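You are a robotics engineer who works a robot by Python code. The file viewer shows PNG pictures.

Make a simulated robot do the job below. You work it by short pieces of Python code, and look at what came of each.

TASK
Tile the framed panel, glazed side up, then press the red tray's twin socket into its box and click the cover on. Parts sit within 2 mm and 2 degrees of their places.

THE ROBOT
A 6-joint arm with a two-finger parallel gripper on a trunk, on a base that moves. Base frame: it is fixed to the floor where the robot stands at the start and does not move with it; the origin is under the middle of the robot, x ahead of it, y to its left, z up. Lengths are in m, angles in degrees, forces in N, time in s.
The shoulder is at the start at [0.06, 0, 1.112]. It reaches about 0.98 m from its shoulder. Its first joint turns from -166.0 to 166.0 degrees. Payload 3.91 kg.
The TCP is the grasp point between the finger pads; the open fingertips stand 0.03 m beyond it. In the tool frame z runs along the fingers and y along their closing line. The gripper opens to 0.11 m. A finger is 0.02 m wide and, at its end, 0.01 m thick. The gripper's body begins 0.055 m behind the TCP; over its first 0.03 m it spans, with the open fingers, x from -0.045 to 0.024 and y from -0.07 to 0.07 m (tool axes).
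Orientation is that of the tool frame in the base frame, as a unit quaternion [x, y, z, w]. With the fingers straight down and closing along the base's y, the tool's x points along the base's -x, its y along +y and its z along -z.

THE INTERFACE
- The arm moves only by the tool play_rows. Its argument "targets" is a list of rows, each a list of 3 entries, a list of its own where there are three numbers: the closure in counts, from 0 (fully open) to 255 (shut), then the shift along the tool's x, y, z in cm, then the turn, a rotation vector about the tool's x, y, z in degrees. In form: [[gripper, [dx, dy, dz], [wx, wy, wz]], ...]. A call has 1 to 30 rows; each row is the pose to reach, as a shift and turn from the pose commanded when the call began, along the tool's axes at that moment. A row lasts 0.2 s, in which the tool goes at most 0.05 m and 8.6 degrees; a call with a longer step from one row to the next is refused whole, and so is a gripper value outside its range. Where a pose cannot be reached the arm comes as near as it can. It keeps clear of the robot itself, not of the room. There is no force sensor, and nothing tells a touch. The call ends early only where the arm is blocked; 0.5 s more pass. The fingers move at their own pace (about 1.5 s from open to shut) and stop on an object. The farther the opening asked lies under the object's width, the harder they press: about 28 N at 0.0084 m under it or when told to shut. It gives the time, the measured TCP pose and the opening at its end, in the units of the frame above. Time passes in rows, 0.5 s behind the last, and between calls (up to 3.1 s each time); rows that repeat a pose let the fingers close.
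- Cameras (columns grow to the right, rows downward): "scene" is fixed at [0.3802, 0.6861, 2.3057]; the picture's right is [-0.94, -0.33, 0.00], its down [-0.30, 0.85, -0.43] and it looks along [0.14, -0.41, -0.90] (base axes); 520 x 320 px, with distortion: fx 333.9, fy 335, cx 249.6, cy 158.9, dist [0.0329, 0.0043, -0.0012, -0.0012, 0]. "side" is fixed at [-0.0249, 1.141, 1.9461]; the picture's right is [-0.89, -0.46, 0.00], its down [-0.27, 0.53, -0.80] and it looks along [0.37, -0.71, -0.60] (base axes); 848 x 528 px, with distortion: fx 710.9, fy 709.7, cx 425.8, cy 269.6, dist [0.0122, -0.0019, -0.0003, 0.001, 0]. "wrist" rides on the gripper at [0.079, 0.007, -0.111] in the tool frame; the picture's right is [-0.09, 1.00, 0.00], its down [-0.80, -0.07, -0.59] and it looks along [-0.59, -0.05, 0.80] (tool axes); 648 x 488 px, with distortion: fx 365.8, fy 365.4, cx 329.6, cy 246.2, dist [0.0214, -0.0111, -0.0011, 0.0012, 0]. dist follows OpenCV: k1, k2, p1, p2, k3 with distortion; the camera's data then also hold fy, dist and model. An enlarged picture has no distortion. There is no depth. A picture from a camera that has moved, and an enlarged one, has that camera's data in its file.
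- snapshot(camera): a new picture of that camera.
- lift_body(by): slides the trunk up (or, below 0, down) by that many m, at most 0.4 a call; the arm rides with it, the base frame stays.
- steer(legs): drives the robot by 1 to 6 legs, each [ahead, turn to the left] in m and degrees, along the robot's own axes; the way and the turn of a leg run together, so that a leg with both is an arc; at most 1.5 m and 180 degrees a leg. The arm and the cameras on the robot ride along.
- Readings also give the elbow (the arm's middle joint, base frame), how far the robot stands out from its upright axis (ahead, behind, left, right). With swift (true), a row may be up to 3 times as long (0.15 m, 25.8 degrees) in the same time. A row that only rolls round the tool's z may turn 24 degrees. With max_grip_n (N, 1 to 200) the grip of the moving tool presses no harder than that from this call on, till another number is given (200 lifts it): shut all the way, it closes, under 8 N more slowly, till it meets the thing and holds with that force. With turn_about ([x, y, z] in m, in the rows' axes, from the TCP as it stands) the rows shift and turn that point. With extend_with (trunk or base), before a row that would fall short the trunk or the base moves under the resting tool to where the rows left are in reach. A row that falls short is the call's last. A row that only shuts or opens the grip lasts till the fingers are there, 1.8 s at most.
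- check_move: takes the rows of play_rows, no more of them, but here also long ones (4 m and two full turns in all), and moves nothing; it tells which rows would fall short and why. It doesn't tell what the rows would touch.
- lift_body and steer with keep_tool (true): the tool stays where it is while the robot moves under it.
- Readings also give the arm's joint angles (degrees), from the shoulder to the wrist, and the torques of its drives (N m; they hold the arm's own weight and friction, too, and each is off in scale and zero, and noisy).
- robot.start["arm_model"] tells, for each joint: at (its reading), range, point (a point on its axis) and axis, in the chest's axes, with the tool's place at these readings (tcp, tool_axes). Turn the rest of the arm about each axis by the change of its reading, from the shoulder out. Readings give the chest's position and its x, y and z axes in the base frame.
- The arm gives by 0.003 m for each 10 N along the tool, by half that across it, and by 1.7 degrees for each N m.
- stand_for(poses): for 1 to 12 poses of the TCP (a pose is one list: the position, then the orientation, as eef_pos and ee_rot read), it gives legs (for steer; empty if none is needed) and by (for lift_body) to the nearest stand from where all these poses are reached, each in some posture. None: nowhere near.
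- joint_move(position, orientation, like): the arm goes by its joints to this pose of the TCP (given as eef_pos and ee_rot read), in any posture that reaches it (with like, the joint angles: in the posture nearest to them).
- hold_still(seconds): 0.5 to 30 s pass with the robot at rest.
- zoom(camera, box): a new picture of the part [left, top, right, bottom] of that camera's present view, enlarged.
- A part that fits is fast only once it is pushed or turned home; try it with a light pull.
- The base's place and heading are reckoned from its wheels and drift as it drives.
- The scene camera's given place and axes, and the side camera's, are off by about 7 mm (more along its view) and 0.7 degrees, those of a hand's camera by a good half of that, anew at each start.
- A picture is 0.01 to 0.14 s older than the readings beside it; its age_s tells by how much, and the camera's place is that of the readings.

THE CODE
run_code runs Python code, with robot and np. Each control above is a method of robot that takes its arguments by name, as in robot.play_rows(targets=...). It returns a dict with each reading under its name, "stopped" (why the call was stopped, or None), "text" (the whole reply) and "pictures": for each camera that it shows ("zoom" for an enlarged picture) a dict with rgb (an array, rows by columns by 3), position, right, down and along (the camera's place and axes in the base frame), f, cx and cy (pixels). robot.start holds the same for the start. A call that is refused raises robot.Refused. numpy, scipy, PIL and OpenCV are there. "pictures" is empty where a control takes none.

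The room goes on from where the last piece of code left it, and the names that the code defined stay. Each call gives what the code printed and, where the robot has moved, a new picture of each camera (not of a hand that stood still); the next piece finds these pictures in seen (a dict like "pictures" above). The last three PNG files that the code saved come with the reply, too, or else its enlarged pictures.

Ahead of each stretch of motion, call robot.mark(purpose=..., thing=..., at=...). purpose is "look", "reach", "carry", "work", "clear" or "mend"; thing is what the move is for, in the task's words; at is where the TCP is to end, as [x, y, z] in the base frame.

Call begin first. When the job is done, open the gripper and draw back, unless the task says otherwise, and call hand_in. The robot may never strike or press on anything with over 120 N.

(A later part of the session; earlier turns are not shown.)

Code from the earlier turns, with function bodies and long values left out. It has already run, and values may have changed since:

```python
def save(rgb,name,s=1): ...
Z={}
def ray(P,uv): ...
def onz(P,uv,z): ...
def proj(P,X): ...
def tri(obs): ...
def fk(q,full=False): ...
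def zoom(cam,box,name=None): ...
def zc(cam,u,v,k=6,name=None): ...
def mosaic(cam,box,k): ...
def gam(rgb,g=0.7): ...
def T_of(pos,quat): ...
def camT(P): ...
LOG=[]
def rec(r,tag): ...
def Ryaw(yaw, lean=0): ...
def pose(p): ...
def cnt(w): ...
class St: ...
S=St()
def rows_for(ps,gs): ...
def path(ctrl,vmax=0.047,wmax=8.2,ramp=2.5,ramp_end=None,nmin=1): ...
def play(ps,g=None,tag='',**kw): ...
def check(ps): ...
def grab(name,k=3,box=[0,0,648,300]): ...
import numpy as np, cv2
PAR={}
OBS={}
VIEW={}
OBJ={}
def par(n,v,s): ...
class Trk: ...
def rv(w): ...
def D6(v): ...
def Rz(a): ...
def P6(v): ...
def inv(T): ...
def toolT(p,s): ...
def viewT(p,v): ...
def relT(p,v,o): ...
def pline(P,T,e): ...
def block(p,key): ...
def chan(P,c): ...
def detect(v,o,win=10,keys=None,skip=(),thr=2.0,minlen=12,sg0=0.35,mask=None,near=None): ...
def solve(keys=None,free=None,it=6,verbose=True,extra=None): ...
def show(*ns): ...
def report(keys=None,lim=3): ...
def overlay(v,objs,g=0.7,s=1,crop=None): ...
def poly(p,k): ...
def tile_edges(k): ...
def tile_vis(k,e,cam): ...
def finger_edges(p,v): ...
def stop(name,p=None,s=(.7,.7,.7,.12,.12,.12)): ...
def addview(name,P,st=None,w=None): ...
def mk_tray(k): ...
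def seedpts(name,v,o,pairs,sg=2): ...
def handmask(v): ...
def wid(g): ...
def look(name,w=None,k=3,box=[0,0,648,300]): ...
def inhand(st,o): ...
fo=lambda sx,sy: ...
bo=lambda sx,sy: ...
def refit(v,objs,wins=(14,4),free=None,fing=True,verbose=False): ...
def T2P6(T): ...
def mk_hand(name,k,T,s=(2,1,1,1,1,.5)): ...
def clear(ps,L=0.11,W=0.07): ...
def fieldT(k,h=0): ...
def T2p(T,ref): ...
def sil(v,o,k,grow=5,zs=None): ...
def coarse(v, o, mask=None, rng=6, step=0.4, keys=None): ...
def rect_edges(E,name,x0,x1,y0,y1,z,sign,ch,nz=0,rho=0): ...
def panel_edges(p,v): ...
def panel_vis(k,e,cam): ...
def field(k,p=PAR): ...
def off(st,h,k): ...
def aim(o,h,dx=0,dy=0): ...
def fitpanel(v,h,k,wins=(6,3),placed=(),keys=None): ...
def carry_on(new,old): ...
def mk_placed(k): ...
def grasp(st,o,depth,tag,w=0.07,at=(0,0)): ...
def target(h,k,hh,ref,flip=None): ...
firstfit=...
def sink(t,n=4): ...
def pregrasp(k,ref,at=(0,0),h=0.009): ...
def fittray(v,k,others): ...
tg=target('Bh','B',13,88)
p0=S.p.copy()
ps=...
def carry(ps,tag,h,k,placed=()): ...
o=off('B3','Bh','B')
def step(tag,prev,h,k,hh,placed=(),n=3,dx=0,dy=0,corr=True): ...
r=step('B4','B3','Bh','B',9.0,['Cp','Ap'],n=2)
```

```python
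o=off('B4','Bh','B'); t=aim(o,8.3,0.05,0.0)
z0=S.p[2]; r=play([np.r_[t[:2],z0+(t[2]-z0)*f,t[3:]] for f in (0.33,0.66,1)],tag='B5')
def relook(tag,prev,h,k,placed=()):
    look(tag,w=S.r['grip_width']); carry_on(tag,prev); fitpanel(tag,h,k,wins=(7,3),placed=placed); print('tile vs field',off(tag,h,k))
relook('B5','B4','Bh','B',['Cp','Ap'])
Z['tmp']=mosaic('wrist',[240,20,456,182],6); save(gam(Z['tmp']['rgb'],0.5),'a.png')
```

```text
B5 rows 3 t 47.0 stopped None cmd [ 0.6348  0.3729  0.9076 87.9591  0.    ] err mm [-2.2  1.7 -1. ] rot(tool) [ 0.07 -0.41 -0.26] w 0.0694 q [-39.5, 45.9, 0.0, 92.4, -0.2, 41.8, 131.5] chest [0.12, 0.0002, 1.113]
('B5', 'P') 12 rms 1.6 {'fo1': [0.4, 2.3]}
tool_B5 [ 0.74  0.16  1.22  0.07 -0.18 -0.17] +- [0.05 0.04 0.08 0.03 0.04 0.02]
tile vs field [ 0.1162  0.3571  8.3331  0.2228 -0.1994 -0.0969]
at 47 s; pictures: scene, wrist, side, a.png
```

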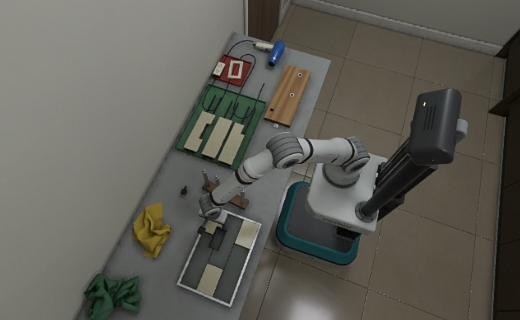

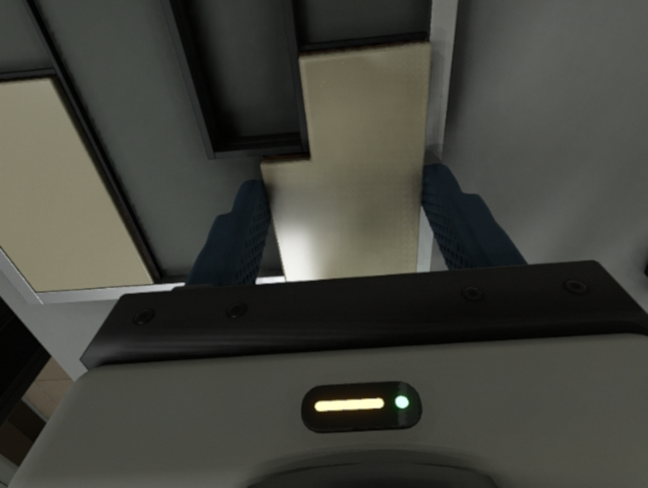

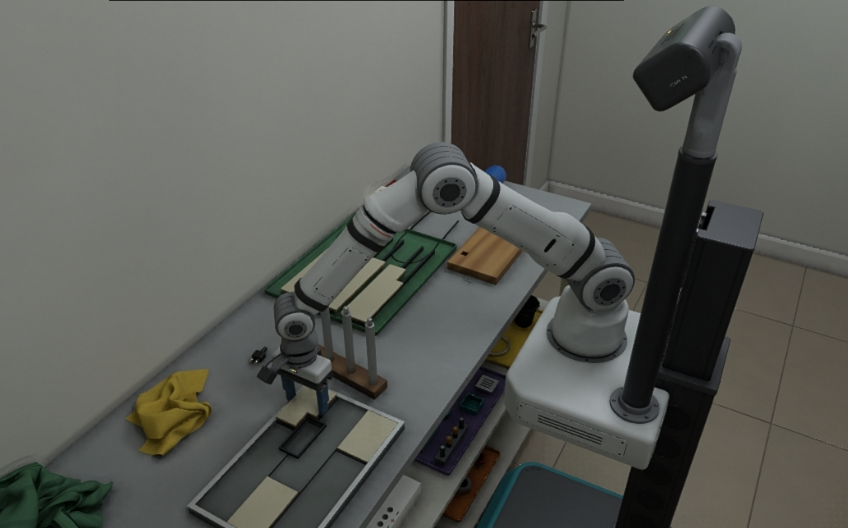

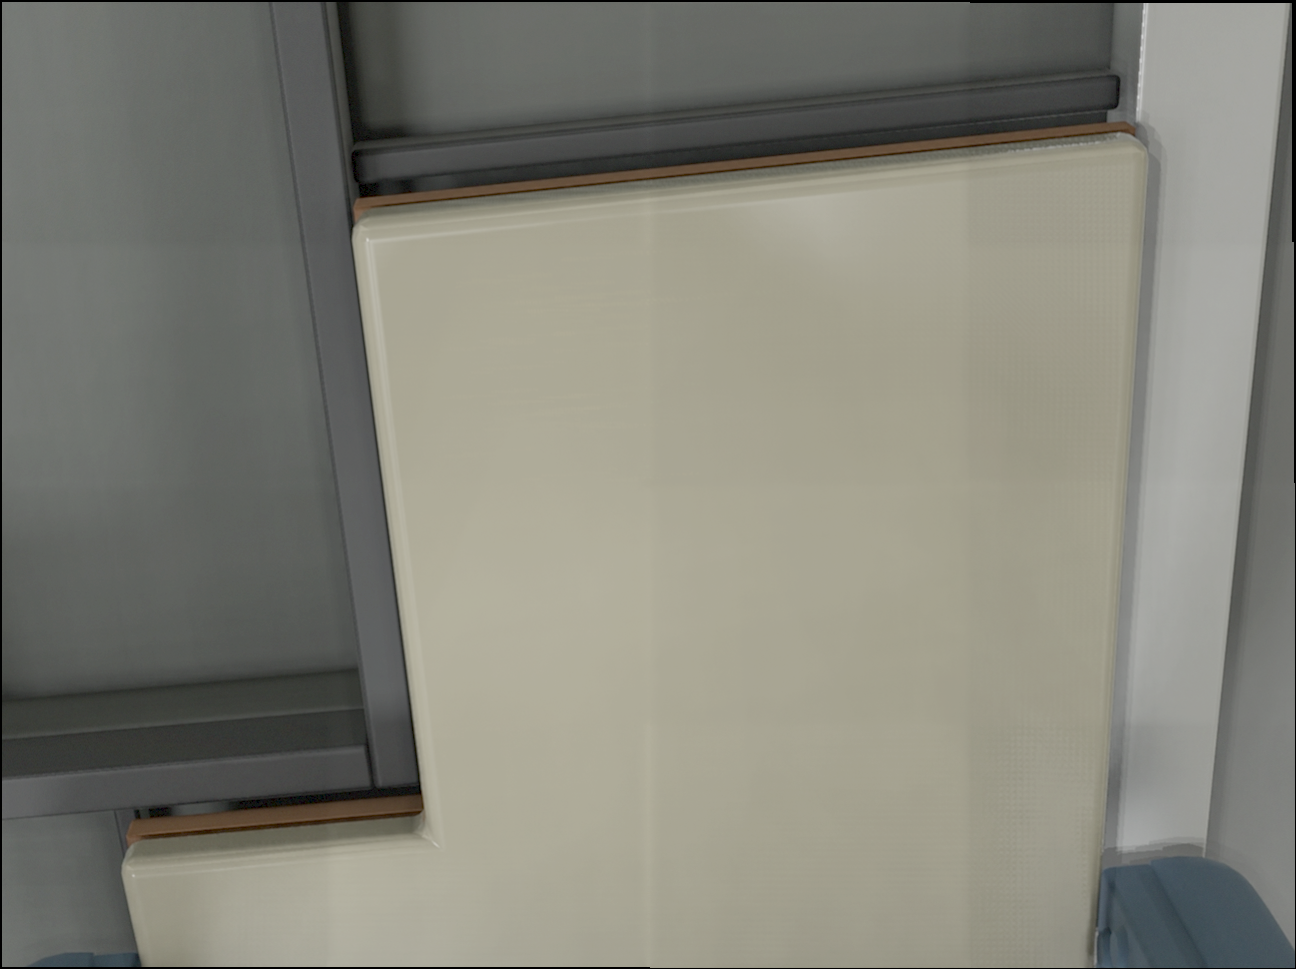

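```python
r=step('B6','B5','Bh','B',4.75,['Cp','Ap'],n=2,corr=False)
Z['tmp']=mosaic('wrist',[240,20,456,182],6); save(gam(Z['tmp']['rgb'],0.5),'a.png')
Z['tmp']=zc('side',305,415,6); save(gam(Z['tmp']['rgb'],0.6),'b.png',1.3)
```

```text
B6 rows 2 t 47.9 stopped None cmd [ 0.6348  0.3729  0.904  87.9591  0.    ] err mm [-2.4  0.7 -0.8] rot(tool) [-0.01 -0.32 -0.26] w 0.0694 q [-39.5, 46.2, 0.0, 92.5, -0.2, 41.4, 131.5] chest [0.12, 0.0002, 1.113]
torques [0.6, -26.88, -0.75, -6.68, 0.23, -0.34, 0.02] [0.62, -27.0, -1.33, -6.38, 0.19, -0.18, 0.03]
('B6', 'P') 12 rms 1.6 {'fo1': [0.4, 2.3]}
tool_B6 [ 0.61 -0.14  1.28  0.05 -0.18 -0.16] +- [0.04 0.03 0.08 0.03 0.04 0.02]
tile vs field [-0.1774  0.2285  4.6908  0.2102 -0.1949 -0.1151]
t1 [-3.3  0.8] b2 [-1.6 -1.4] t3 [-0.1 -0. ] t5 [-4.5 -4.3]
at 48 s; pictures: scene, wrist, side, a.png, b.png
```

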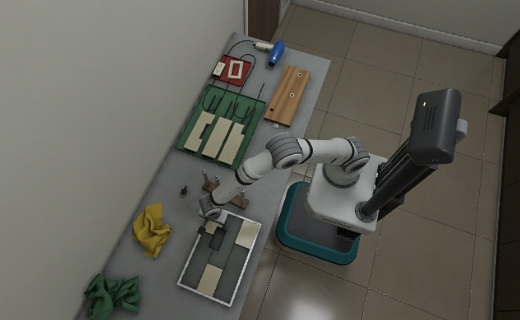

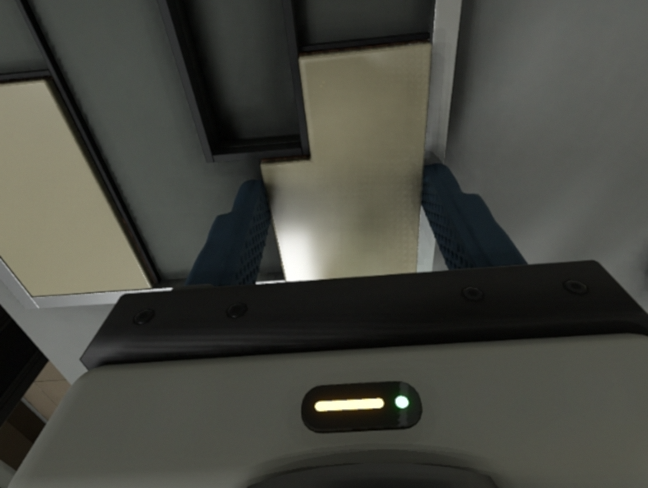

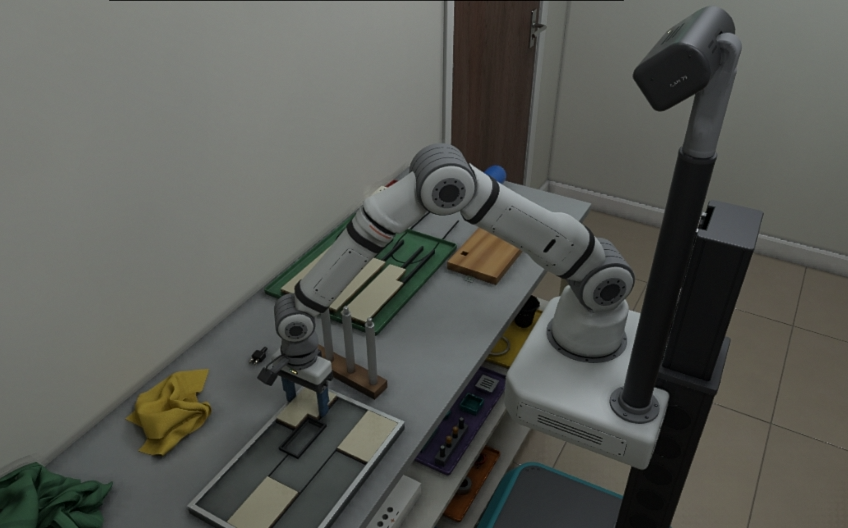

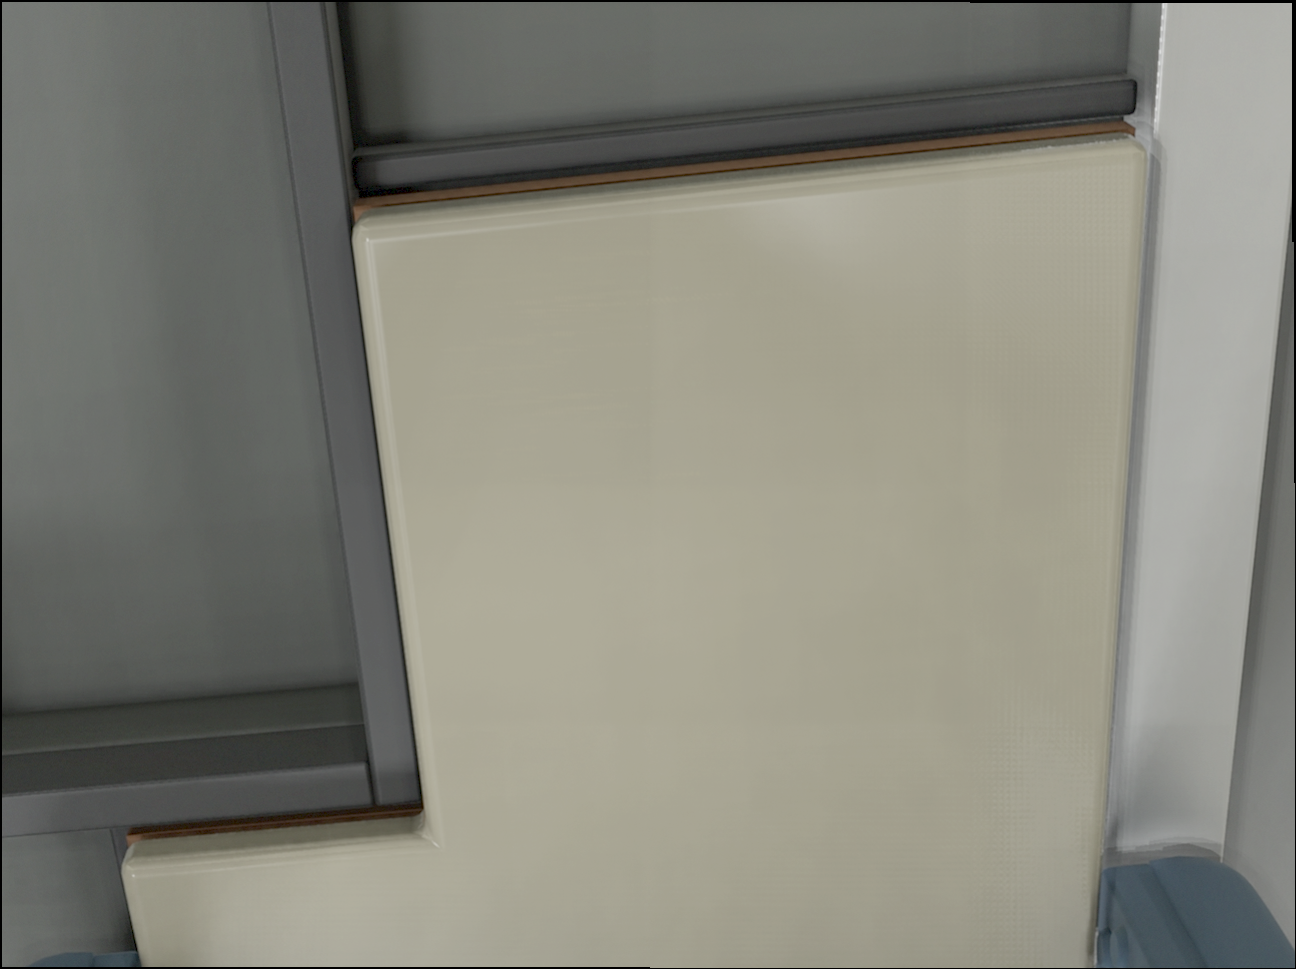

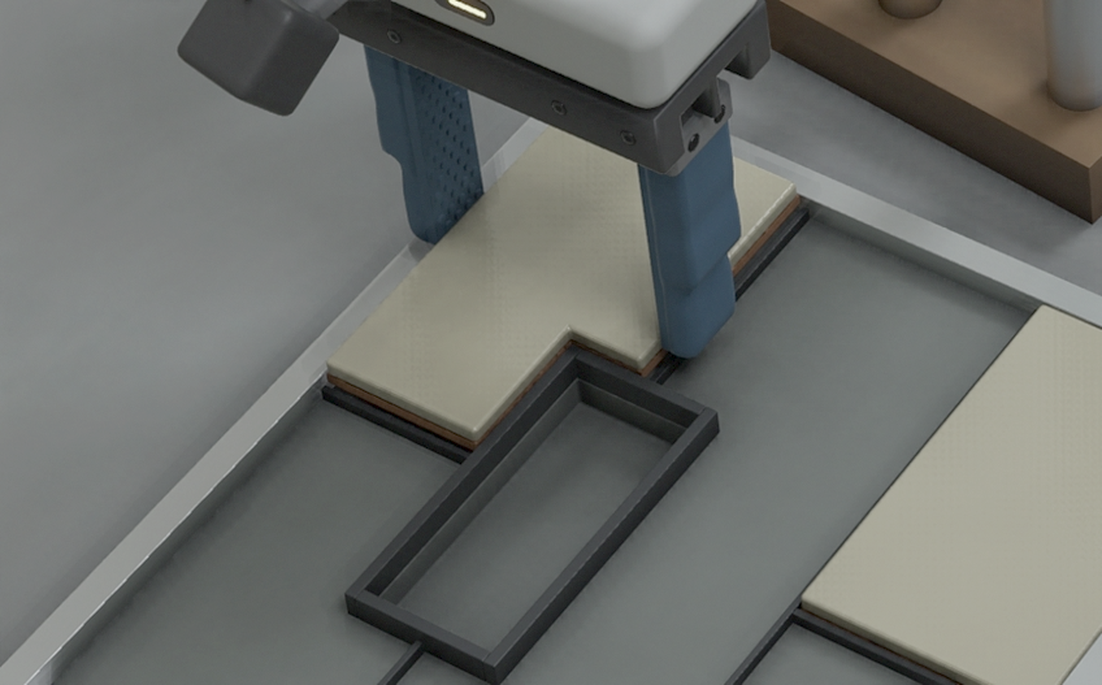

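```python
robot.mark(purpose='clear',thing='small notched tile',at=list(S.p[:3]))
r=play([S.p],g=cnt(0.076),tag='B7')
mk_placed('B')
look('B7'); carry_on('B7','B6'); fitpanel('B7',None,None,wins=(8,3),placed=['Cp','Bp'])
save(overlay('B7',['Bp','Cp'],g=0.6),'a.png')
Z['tmp']=zc('side',305,415,6); save(gam(Z['tmp']['rgb'],0.6),'b.png',1.3)
```

```text
B7 rows 1 t 48.4 stopped None cmd [ 0.6348  0.3729  0.904  87.9591  0.    ] err mm [-0.4  1.1 -0.5] rot(tool) [ 0.07 -0.41 -0.26] w 0.0752 q [-39.5, 46.2, 0.0, 92.4, -0.2, 41.5, 131.5] chest [0.1199, 0.0001, 1.113]
('B7', 'P') 12 rms 1.5 {'fo1': [0.2, 2.3]}
tool_B7 [ 0.73  0.07  0.36  0.08 -0.19 -0.17] +- [0.04 0.03 0.08 0.03 0.04 0.02]
at 48 s; pictures: scene, wrist, side, a.png, b.png
```

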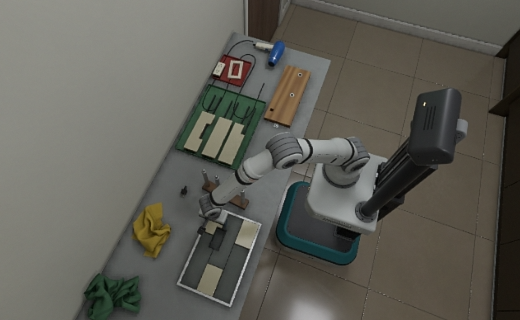

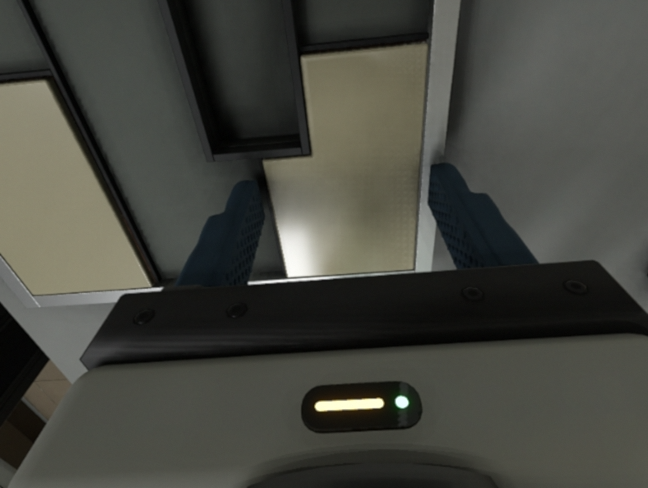

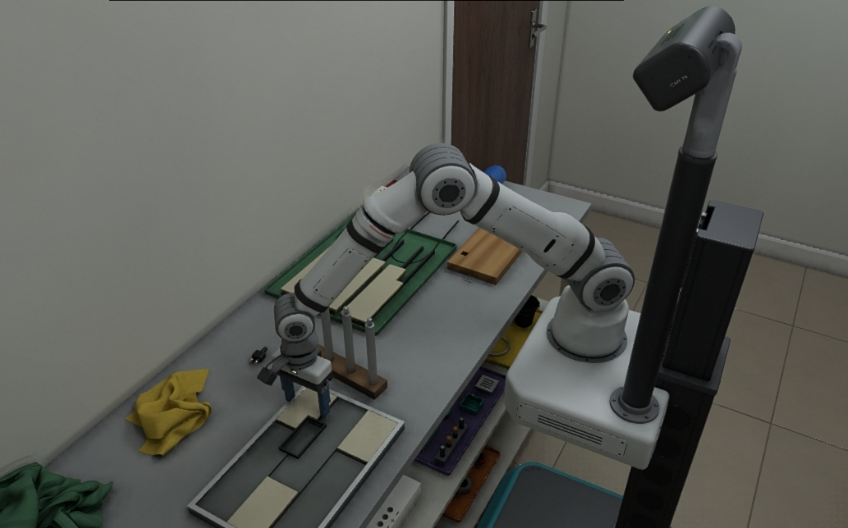

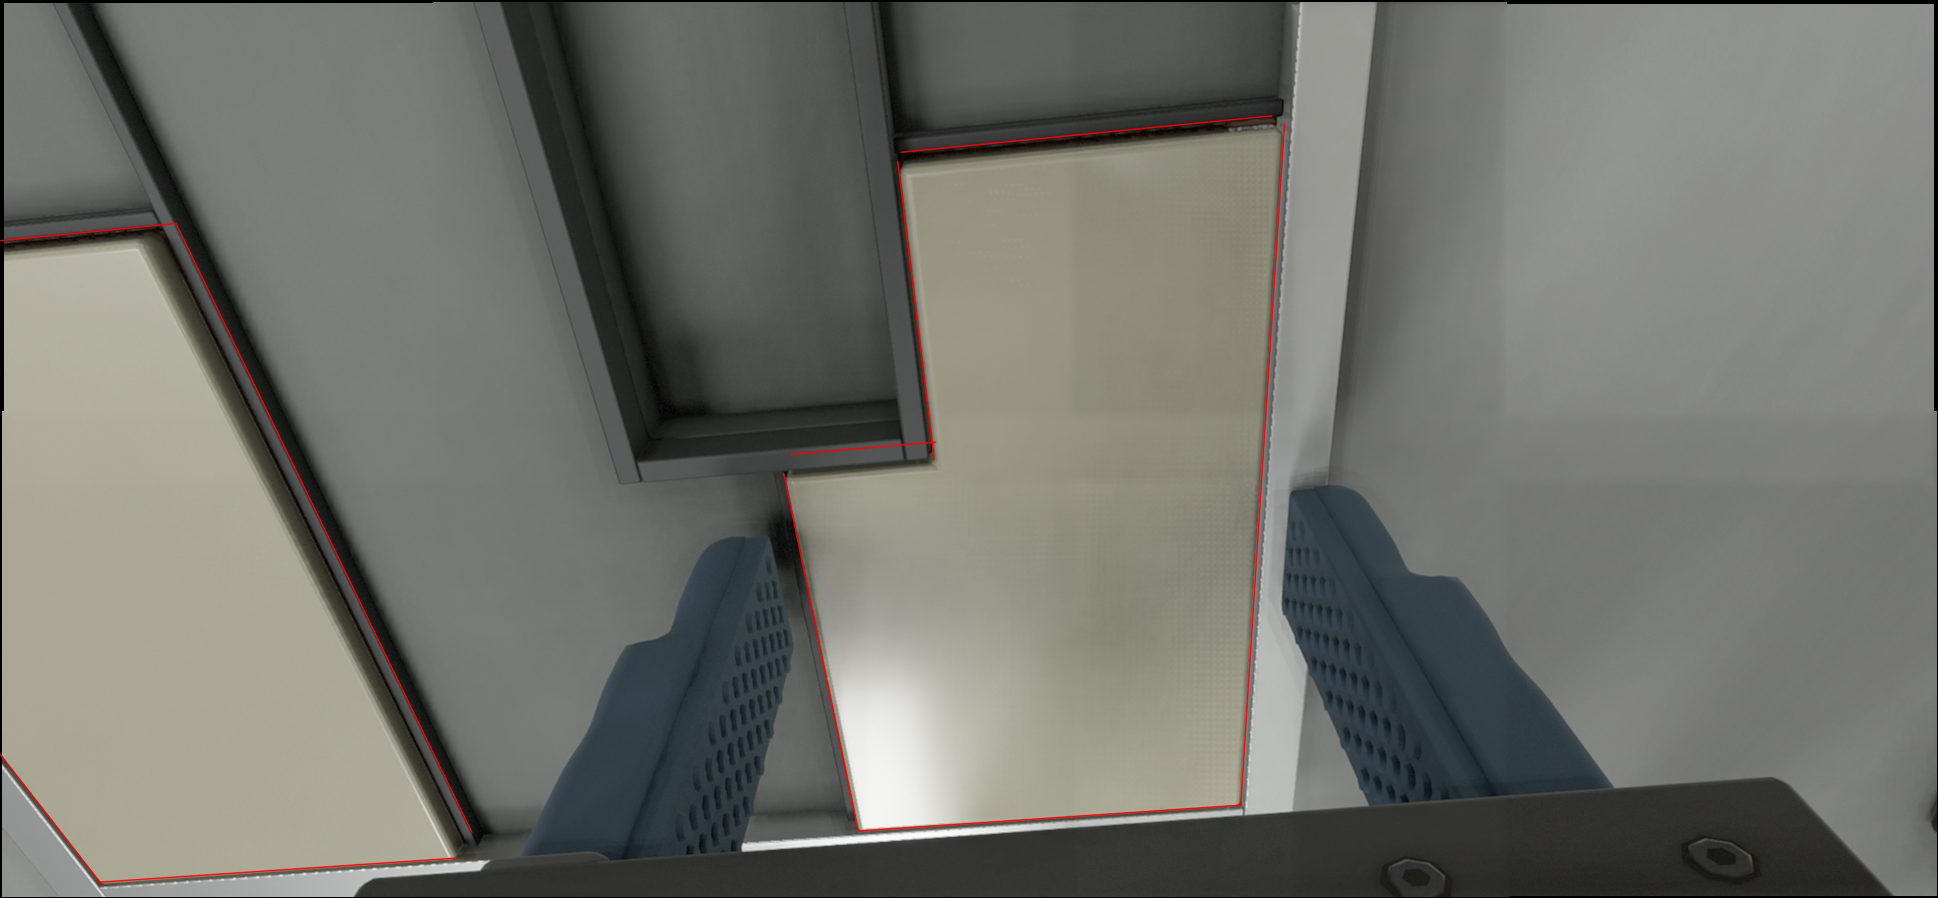

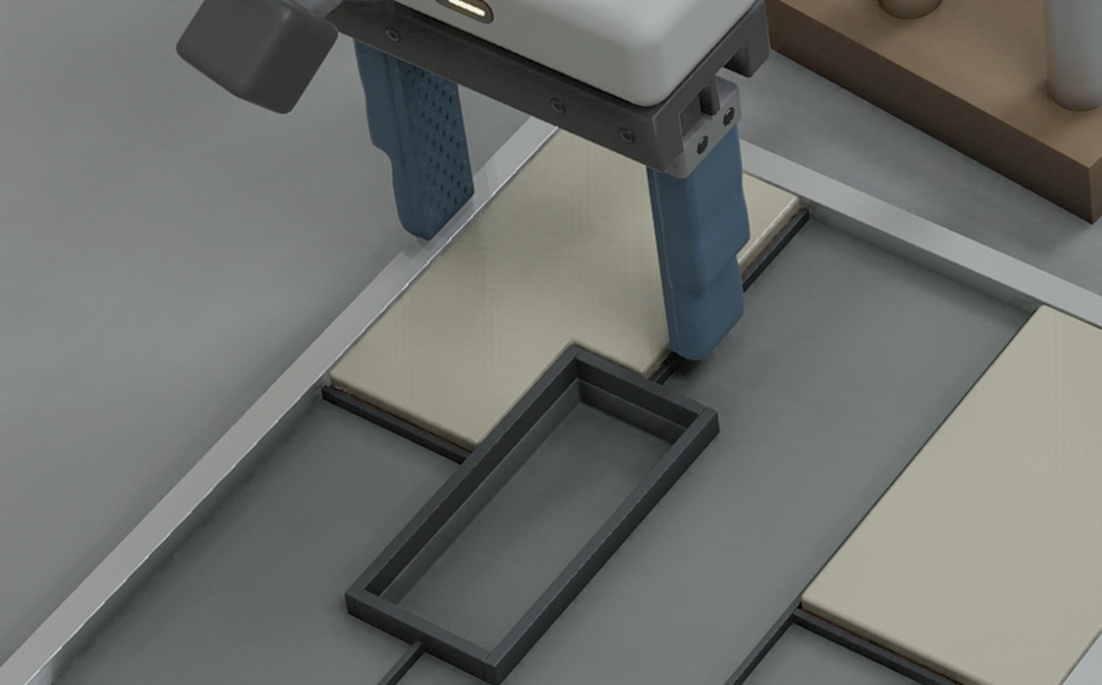

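```python
def cal(v):
    T=viewT(PAR,v); return dict(VIEW[v],position=T[:3,3],right=T[:3,0],down=T[:3,1],along=T[:3,2])
for uv in [(0,745),(560,285),(895,5)]: print('side',onz(cal('S_tray'),uv,0.85))
for uv in [(2.5,617),(215,232),(337,2)]: print('scene',onz(cal('C_tray'),uv,0.85))
for uv in [(330,765),(520,805)]: print('wrist',onz(cal('A1'),uv,0.85))
P=zc('side',400,180,6); save(gam(P['rgb'],0.6),'a.png',1.3)
P=zc('scene',225,55,6); save(gam(P['rgb'],0.6),'b.png',2)
P=zc('scene',100,285,6); save(gam(P['rgb'],0.6),'c.png',2)
print(pregrasp('D',88,(-11.15,-1)))
```

```text
side [0.979  0.0893 0.85  ]
side [ 0.9618 -0.3263  0.85  ]
side [ 0.9512 -0.6519  0.85  ]
scene [0.9801 0.1022 0.85  ]
scene [ 0.9627 -0.3143  0.85  ]
scene [ 0.9549 -0.6048  0.85  ]
wrist [ 0.9632 -0.3752  0.85  ]
wrist [ 0.9661 -0.3367  0.85  ]
[ 0.8865 -0.0225  0.9133 87.822   0.    ]
at 48 s; pictures: a.png, b.png, c.png
```

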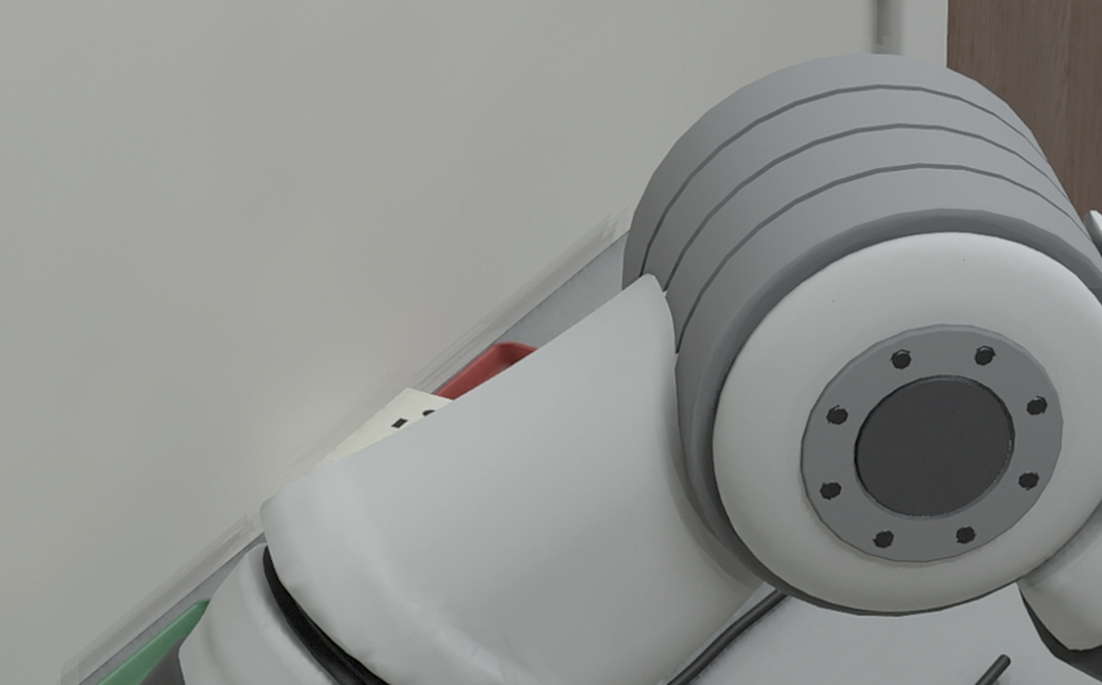

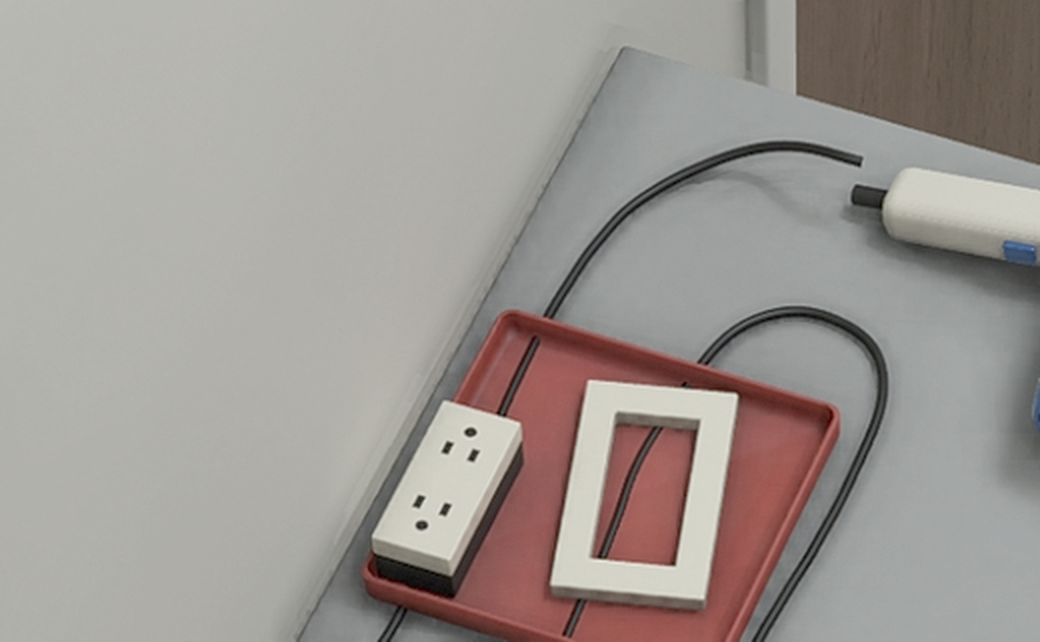

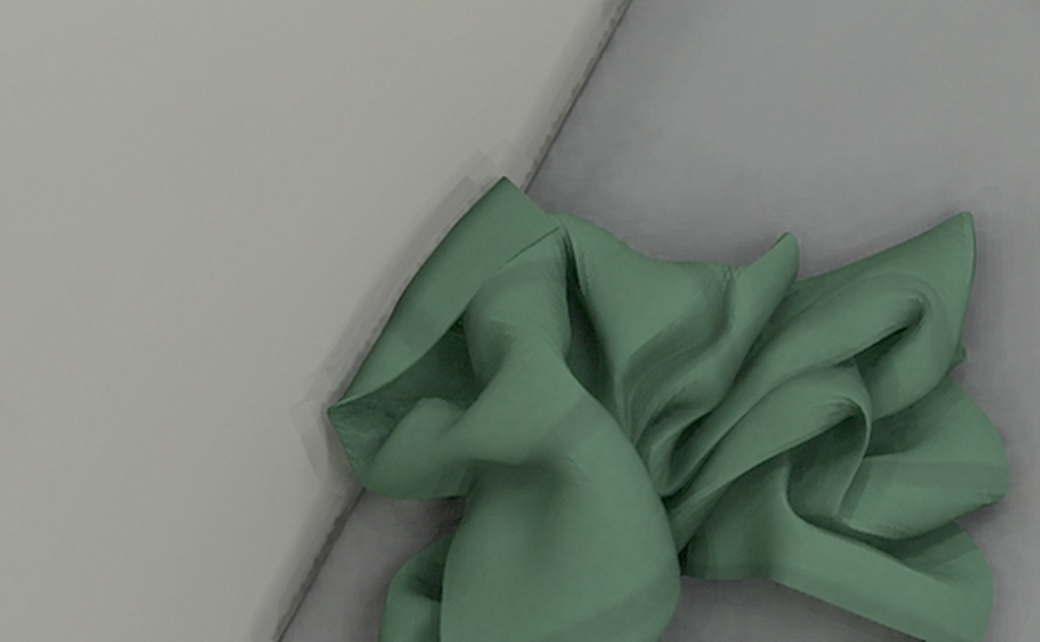

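```python
tg=pregrasp('D',88,(-11.15,-1))
robot.mark(purpose='reach',thing='long U-notched tile',at=list(tg[:3]-[0,0,0.012]))
p0=S.p.copy()
ps=path([[p0[0],p0[1],1.0,p0[3]],[0.635,0.40,1.17,p0[3]],[0.74,0.13,1.17,tg[3]],[0.88,-0.02,1.06,tg[3]],[tg[0],tg[1],0.96,tg[3]],tg],ramp=2,ramp_end=4)
print(len(ps),clear(ps,0.02,0.09),check(ps))
if clear(ps,0.02,0.09)[0]>0.03:
    r=play(ps,g=[S.g]*3+[cnt(0.056)]*(len(ps)-3),tag='D1'); look('D1'); fittray('D1','D','EF')
    save(overlay('D1',['E','F','D','fing']),'a.png')
    Z['tmp']=mosaic('side',[185,372,410,528],6); save(gam(Z['tmp']['rgb'],0.6),'b.png')
```

```text
21 (0.058, array([ 0.635,  0.373,  0.908, 87.959,  0.   ])) every row is in reach
D1 rows 21 t 53.2 stopped None cmd [ 0.8865 -0.0225  0.9133 87.822   0.    ] err mm [ 0.  -0.9  0.1] rot(tool) [-0.09 -0.24 -0.4 ] w 0.0565 q [1.9, 61.0, 0.0, 59.6, -0.2, 59.4, 90.0] chest [0.1201, 0.0001, 1.113]
coarse [ 0.8 -1.6]
('D1', 'D') 5 rms 0.9 {}
('D1', 'E') 2 rms 0.7 {}
('D1', 'F') 1 rms 0.6 {}
tool_D1 [-1.39  0.77  0.44 -0.05 -0.05 -0.31] +- [0.06 0.04 0.1  0.04 0.05 0.03]
[[ 0.0054 -1.     -0.0008  0.0005]
 [-1.     -0.0054  0.0009 -0.012 ]
 [-0.0009  0.0008 -1.      0.0386]
 [ 0.      0.      0.      1.    ]]
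at 53 s; pictures: scene, wrist, side, a.png, b.png
```

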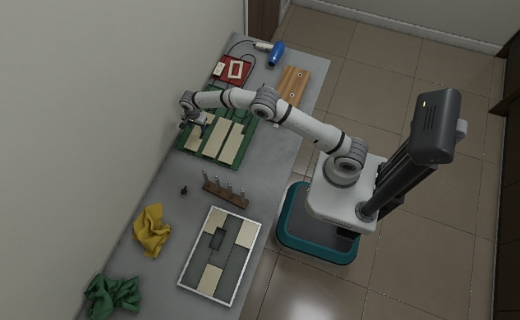

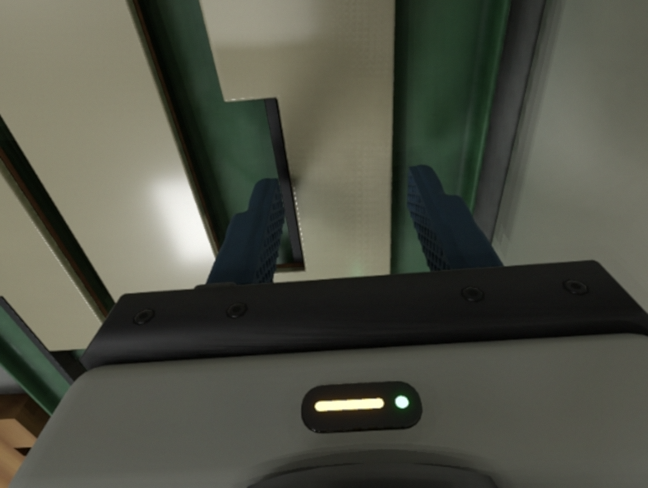

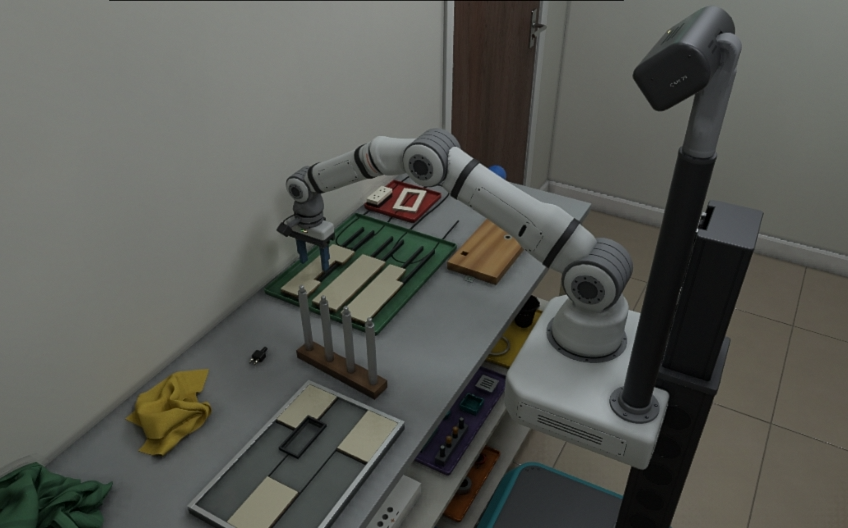

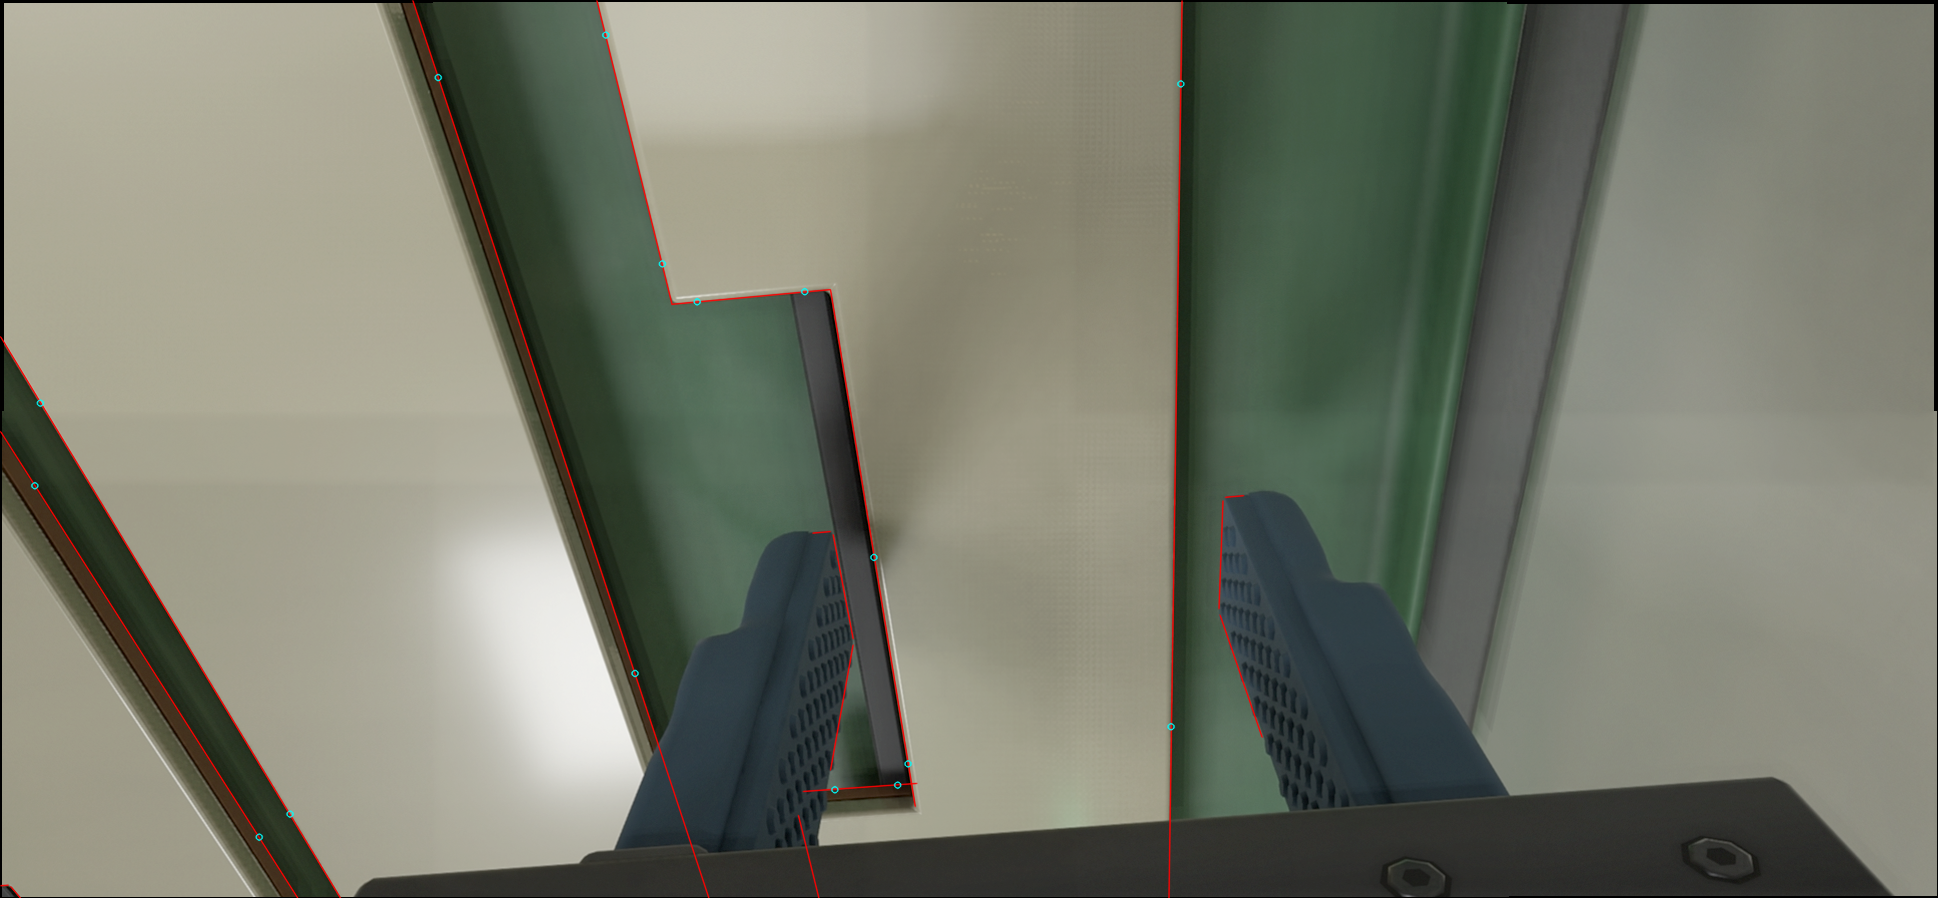

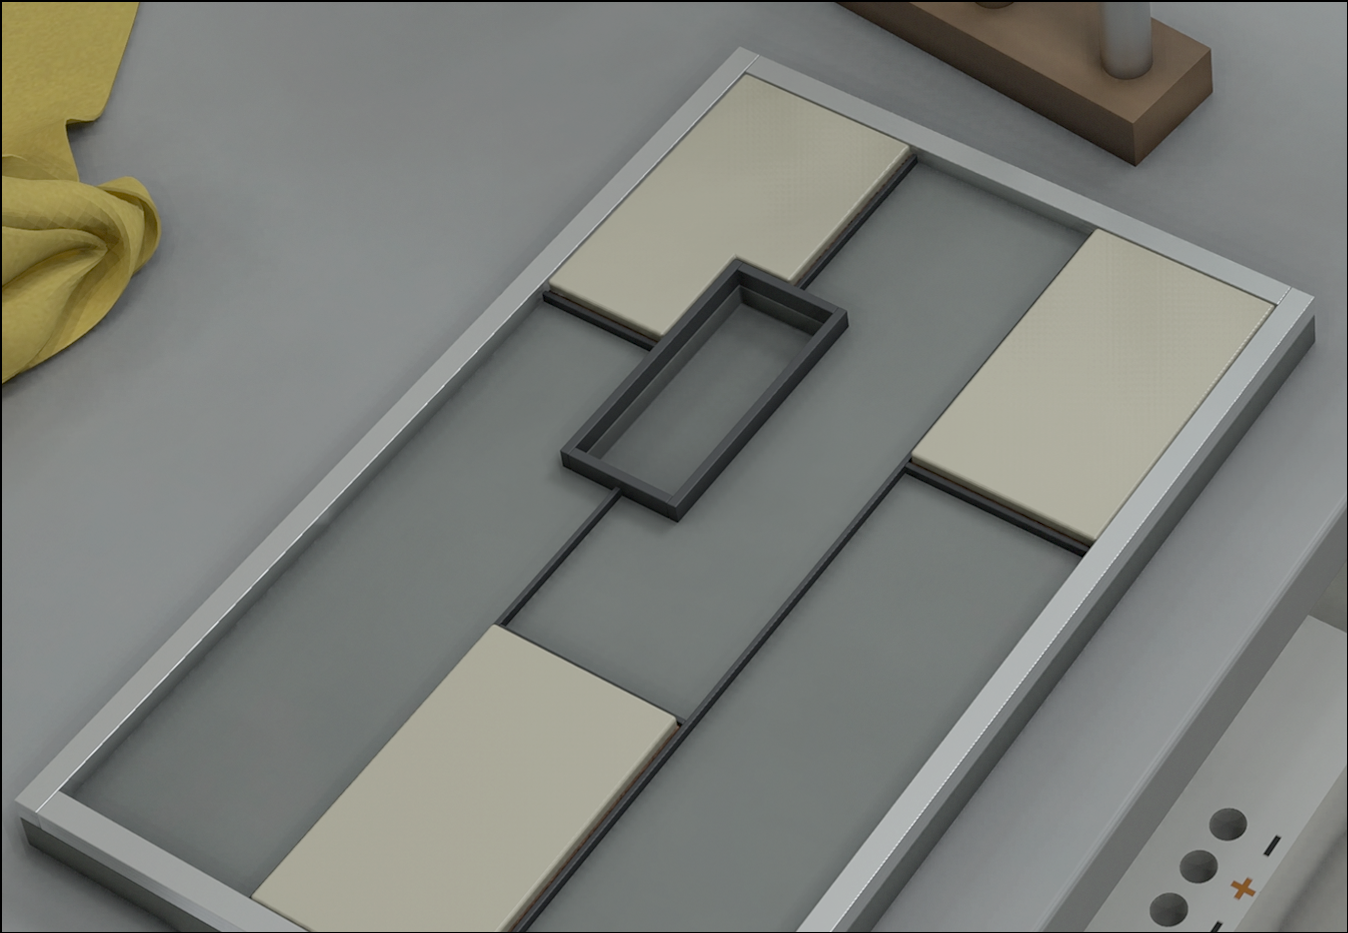

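```python
for k in [('B4','P'),('B5','P'),('B7','P'),('C7b','P')]: OBS.pop(k,None)
solve(it=4); show('wrist','tdim','nD'); print(inhand('D1','D')[:3,3])
r=grasp('D1','D',2.8,'D2',w=0.048,at=(-11.15,-1))
look('D2',w=r['grip_width']); carry_on('D2','D1'); refit('D2','EF',wins=(10,3),fing=False); show('tool_D2')
mk_hand('Dh','D',inhand('D2','D'),s=(1,1,1,.3,.3,.5)); refit('D2',['Dh'],wins=(10,3),free=['hDh'],fing=False); show('hDh'); print(OBJ['Dh']['pose'](PAR),OBS[('D2','Dh')].keys()); report([('D2','Dh')])
save(overlay('D2',['Dh','E','fing']),'a.png')
```

```text
chi2/n 0.32 n 572 params 182
wrist [-6.88  5.45 -6.88  0.21  0.14  0.42] +- [0.11 0.12 0.21 0.04 0.04 0.02]
tdim [ 70.11 109.21 221.39   7.98   1.13] +- [0.08 0.1  0.18 0.15 0.26]
nD [22.18 69.9  57.89] +- [0.07 0.19 0.2 ]
[ 0.0004 -0.0119  0.0386]
D2 rows 5 t 54.5 stopped None cmd [ 0.8858 -0.0212  0.9019 87.5323  0.    ] err mm [-1.3  1.3 -0. ] rot(tool) [-0.   -0.16 -0.2 ] w 0.0472 q [1.7, 61.6, 0.0, 60.0, -0.2, 58.4, 90.8] chest [0.1201, 0.0001, 1.113]
tool_D2 [ 0.    0.13 -0.27  0.01 -0.02 -0.03] +- [0.7  0.1  0.34 0.09 0.09 0.06]
hDh [ 0.47  0.4  -0.18 -0.08 -0.08 -0.04] +- [0.04 0.05 0.15 0.14 0.26 0.03]
[[-0.0032 -1.     -0.0018 -0.0027]
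 [-1.      0.0032  0.0013 -0.0111]
 [-0.0013  0.0018 -1.      0.0278]
 [ 0.      0.      0.      1.    ]] dict_keys(['t1', 't2', 't3', 't7'])
('D2', 'Dh') 4 rms 0.1 {}
at 55 s; pictures: scene, wrist, side, a.png
```

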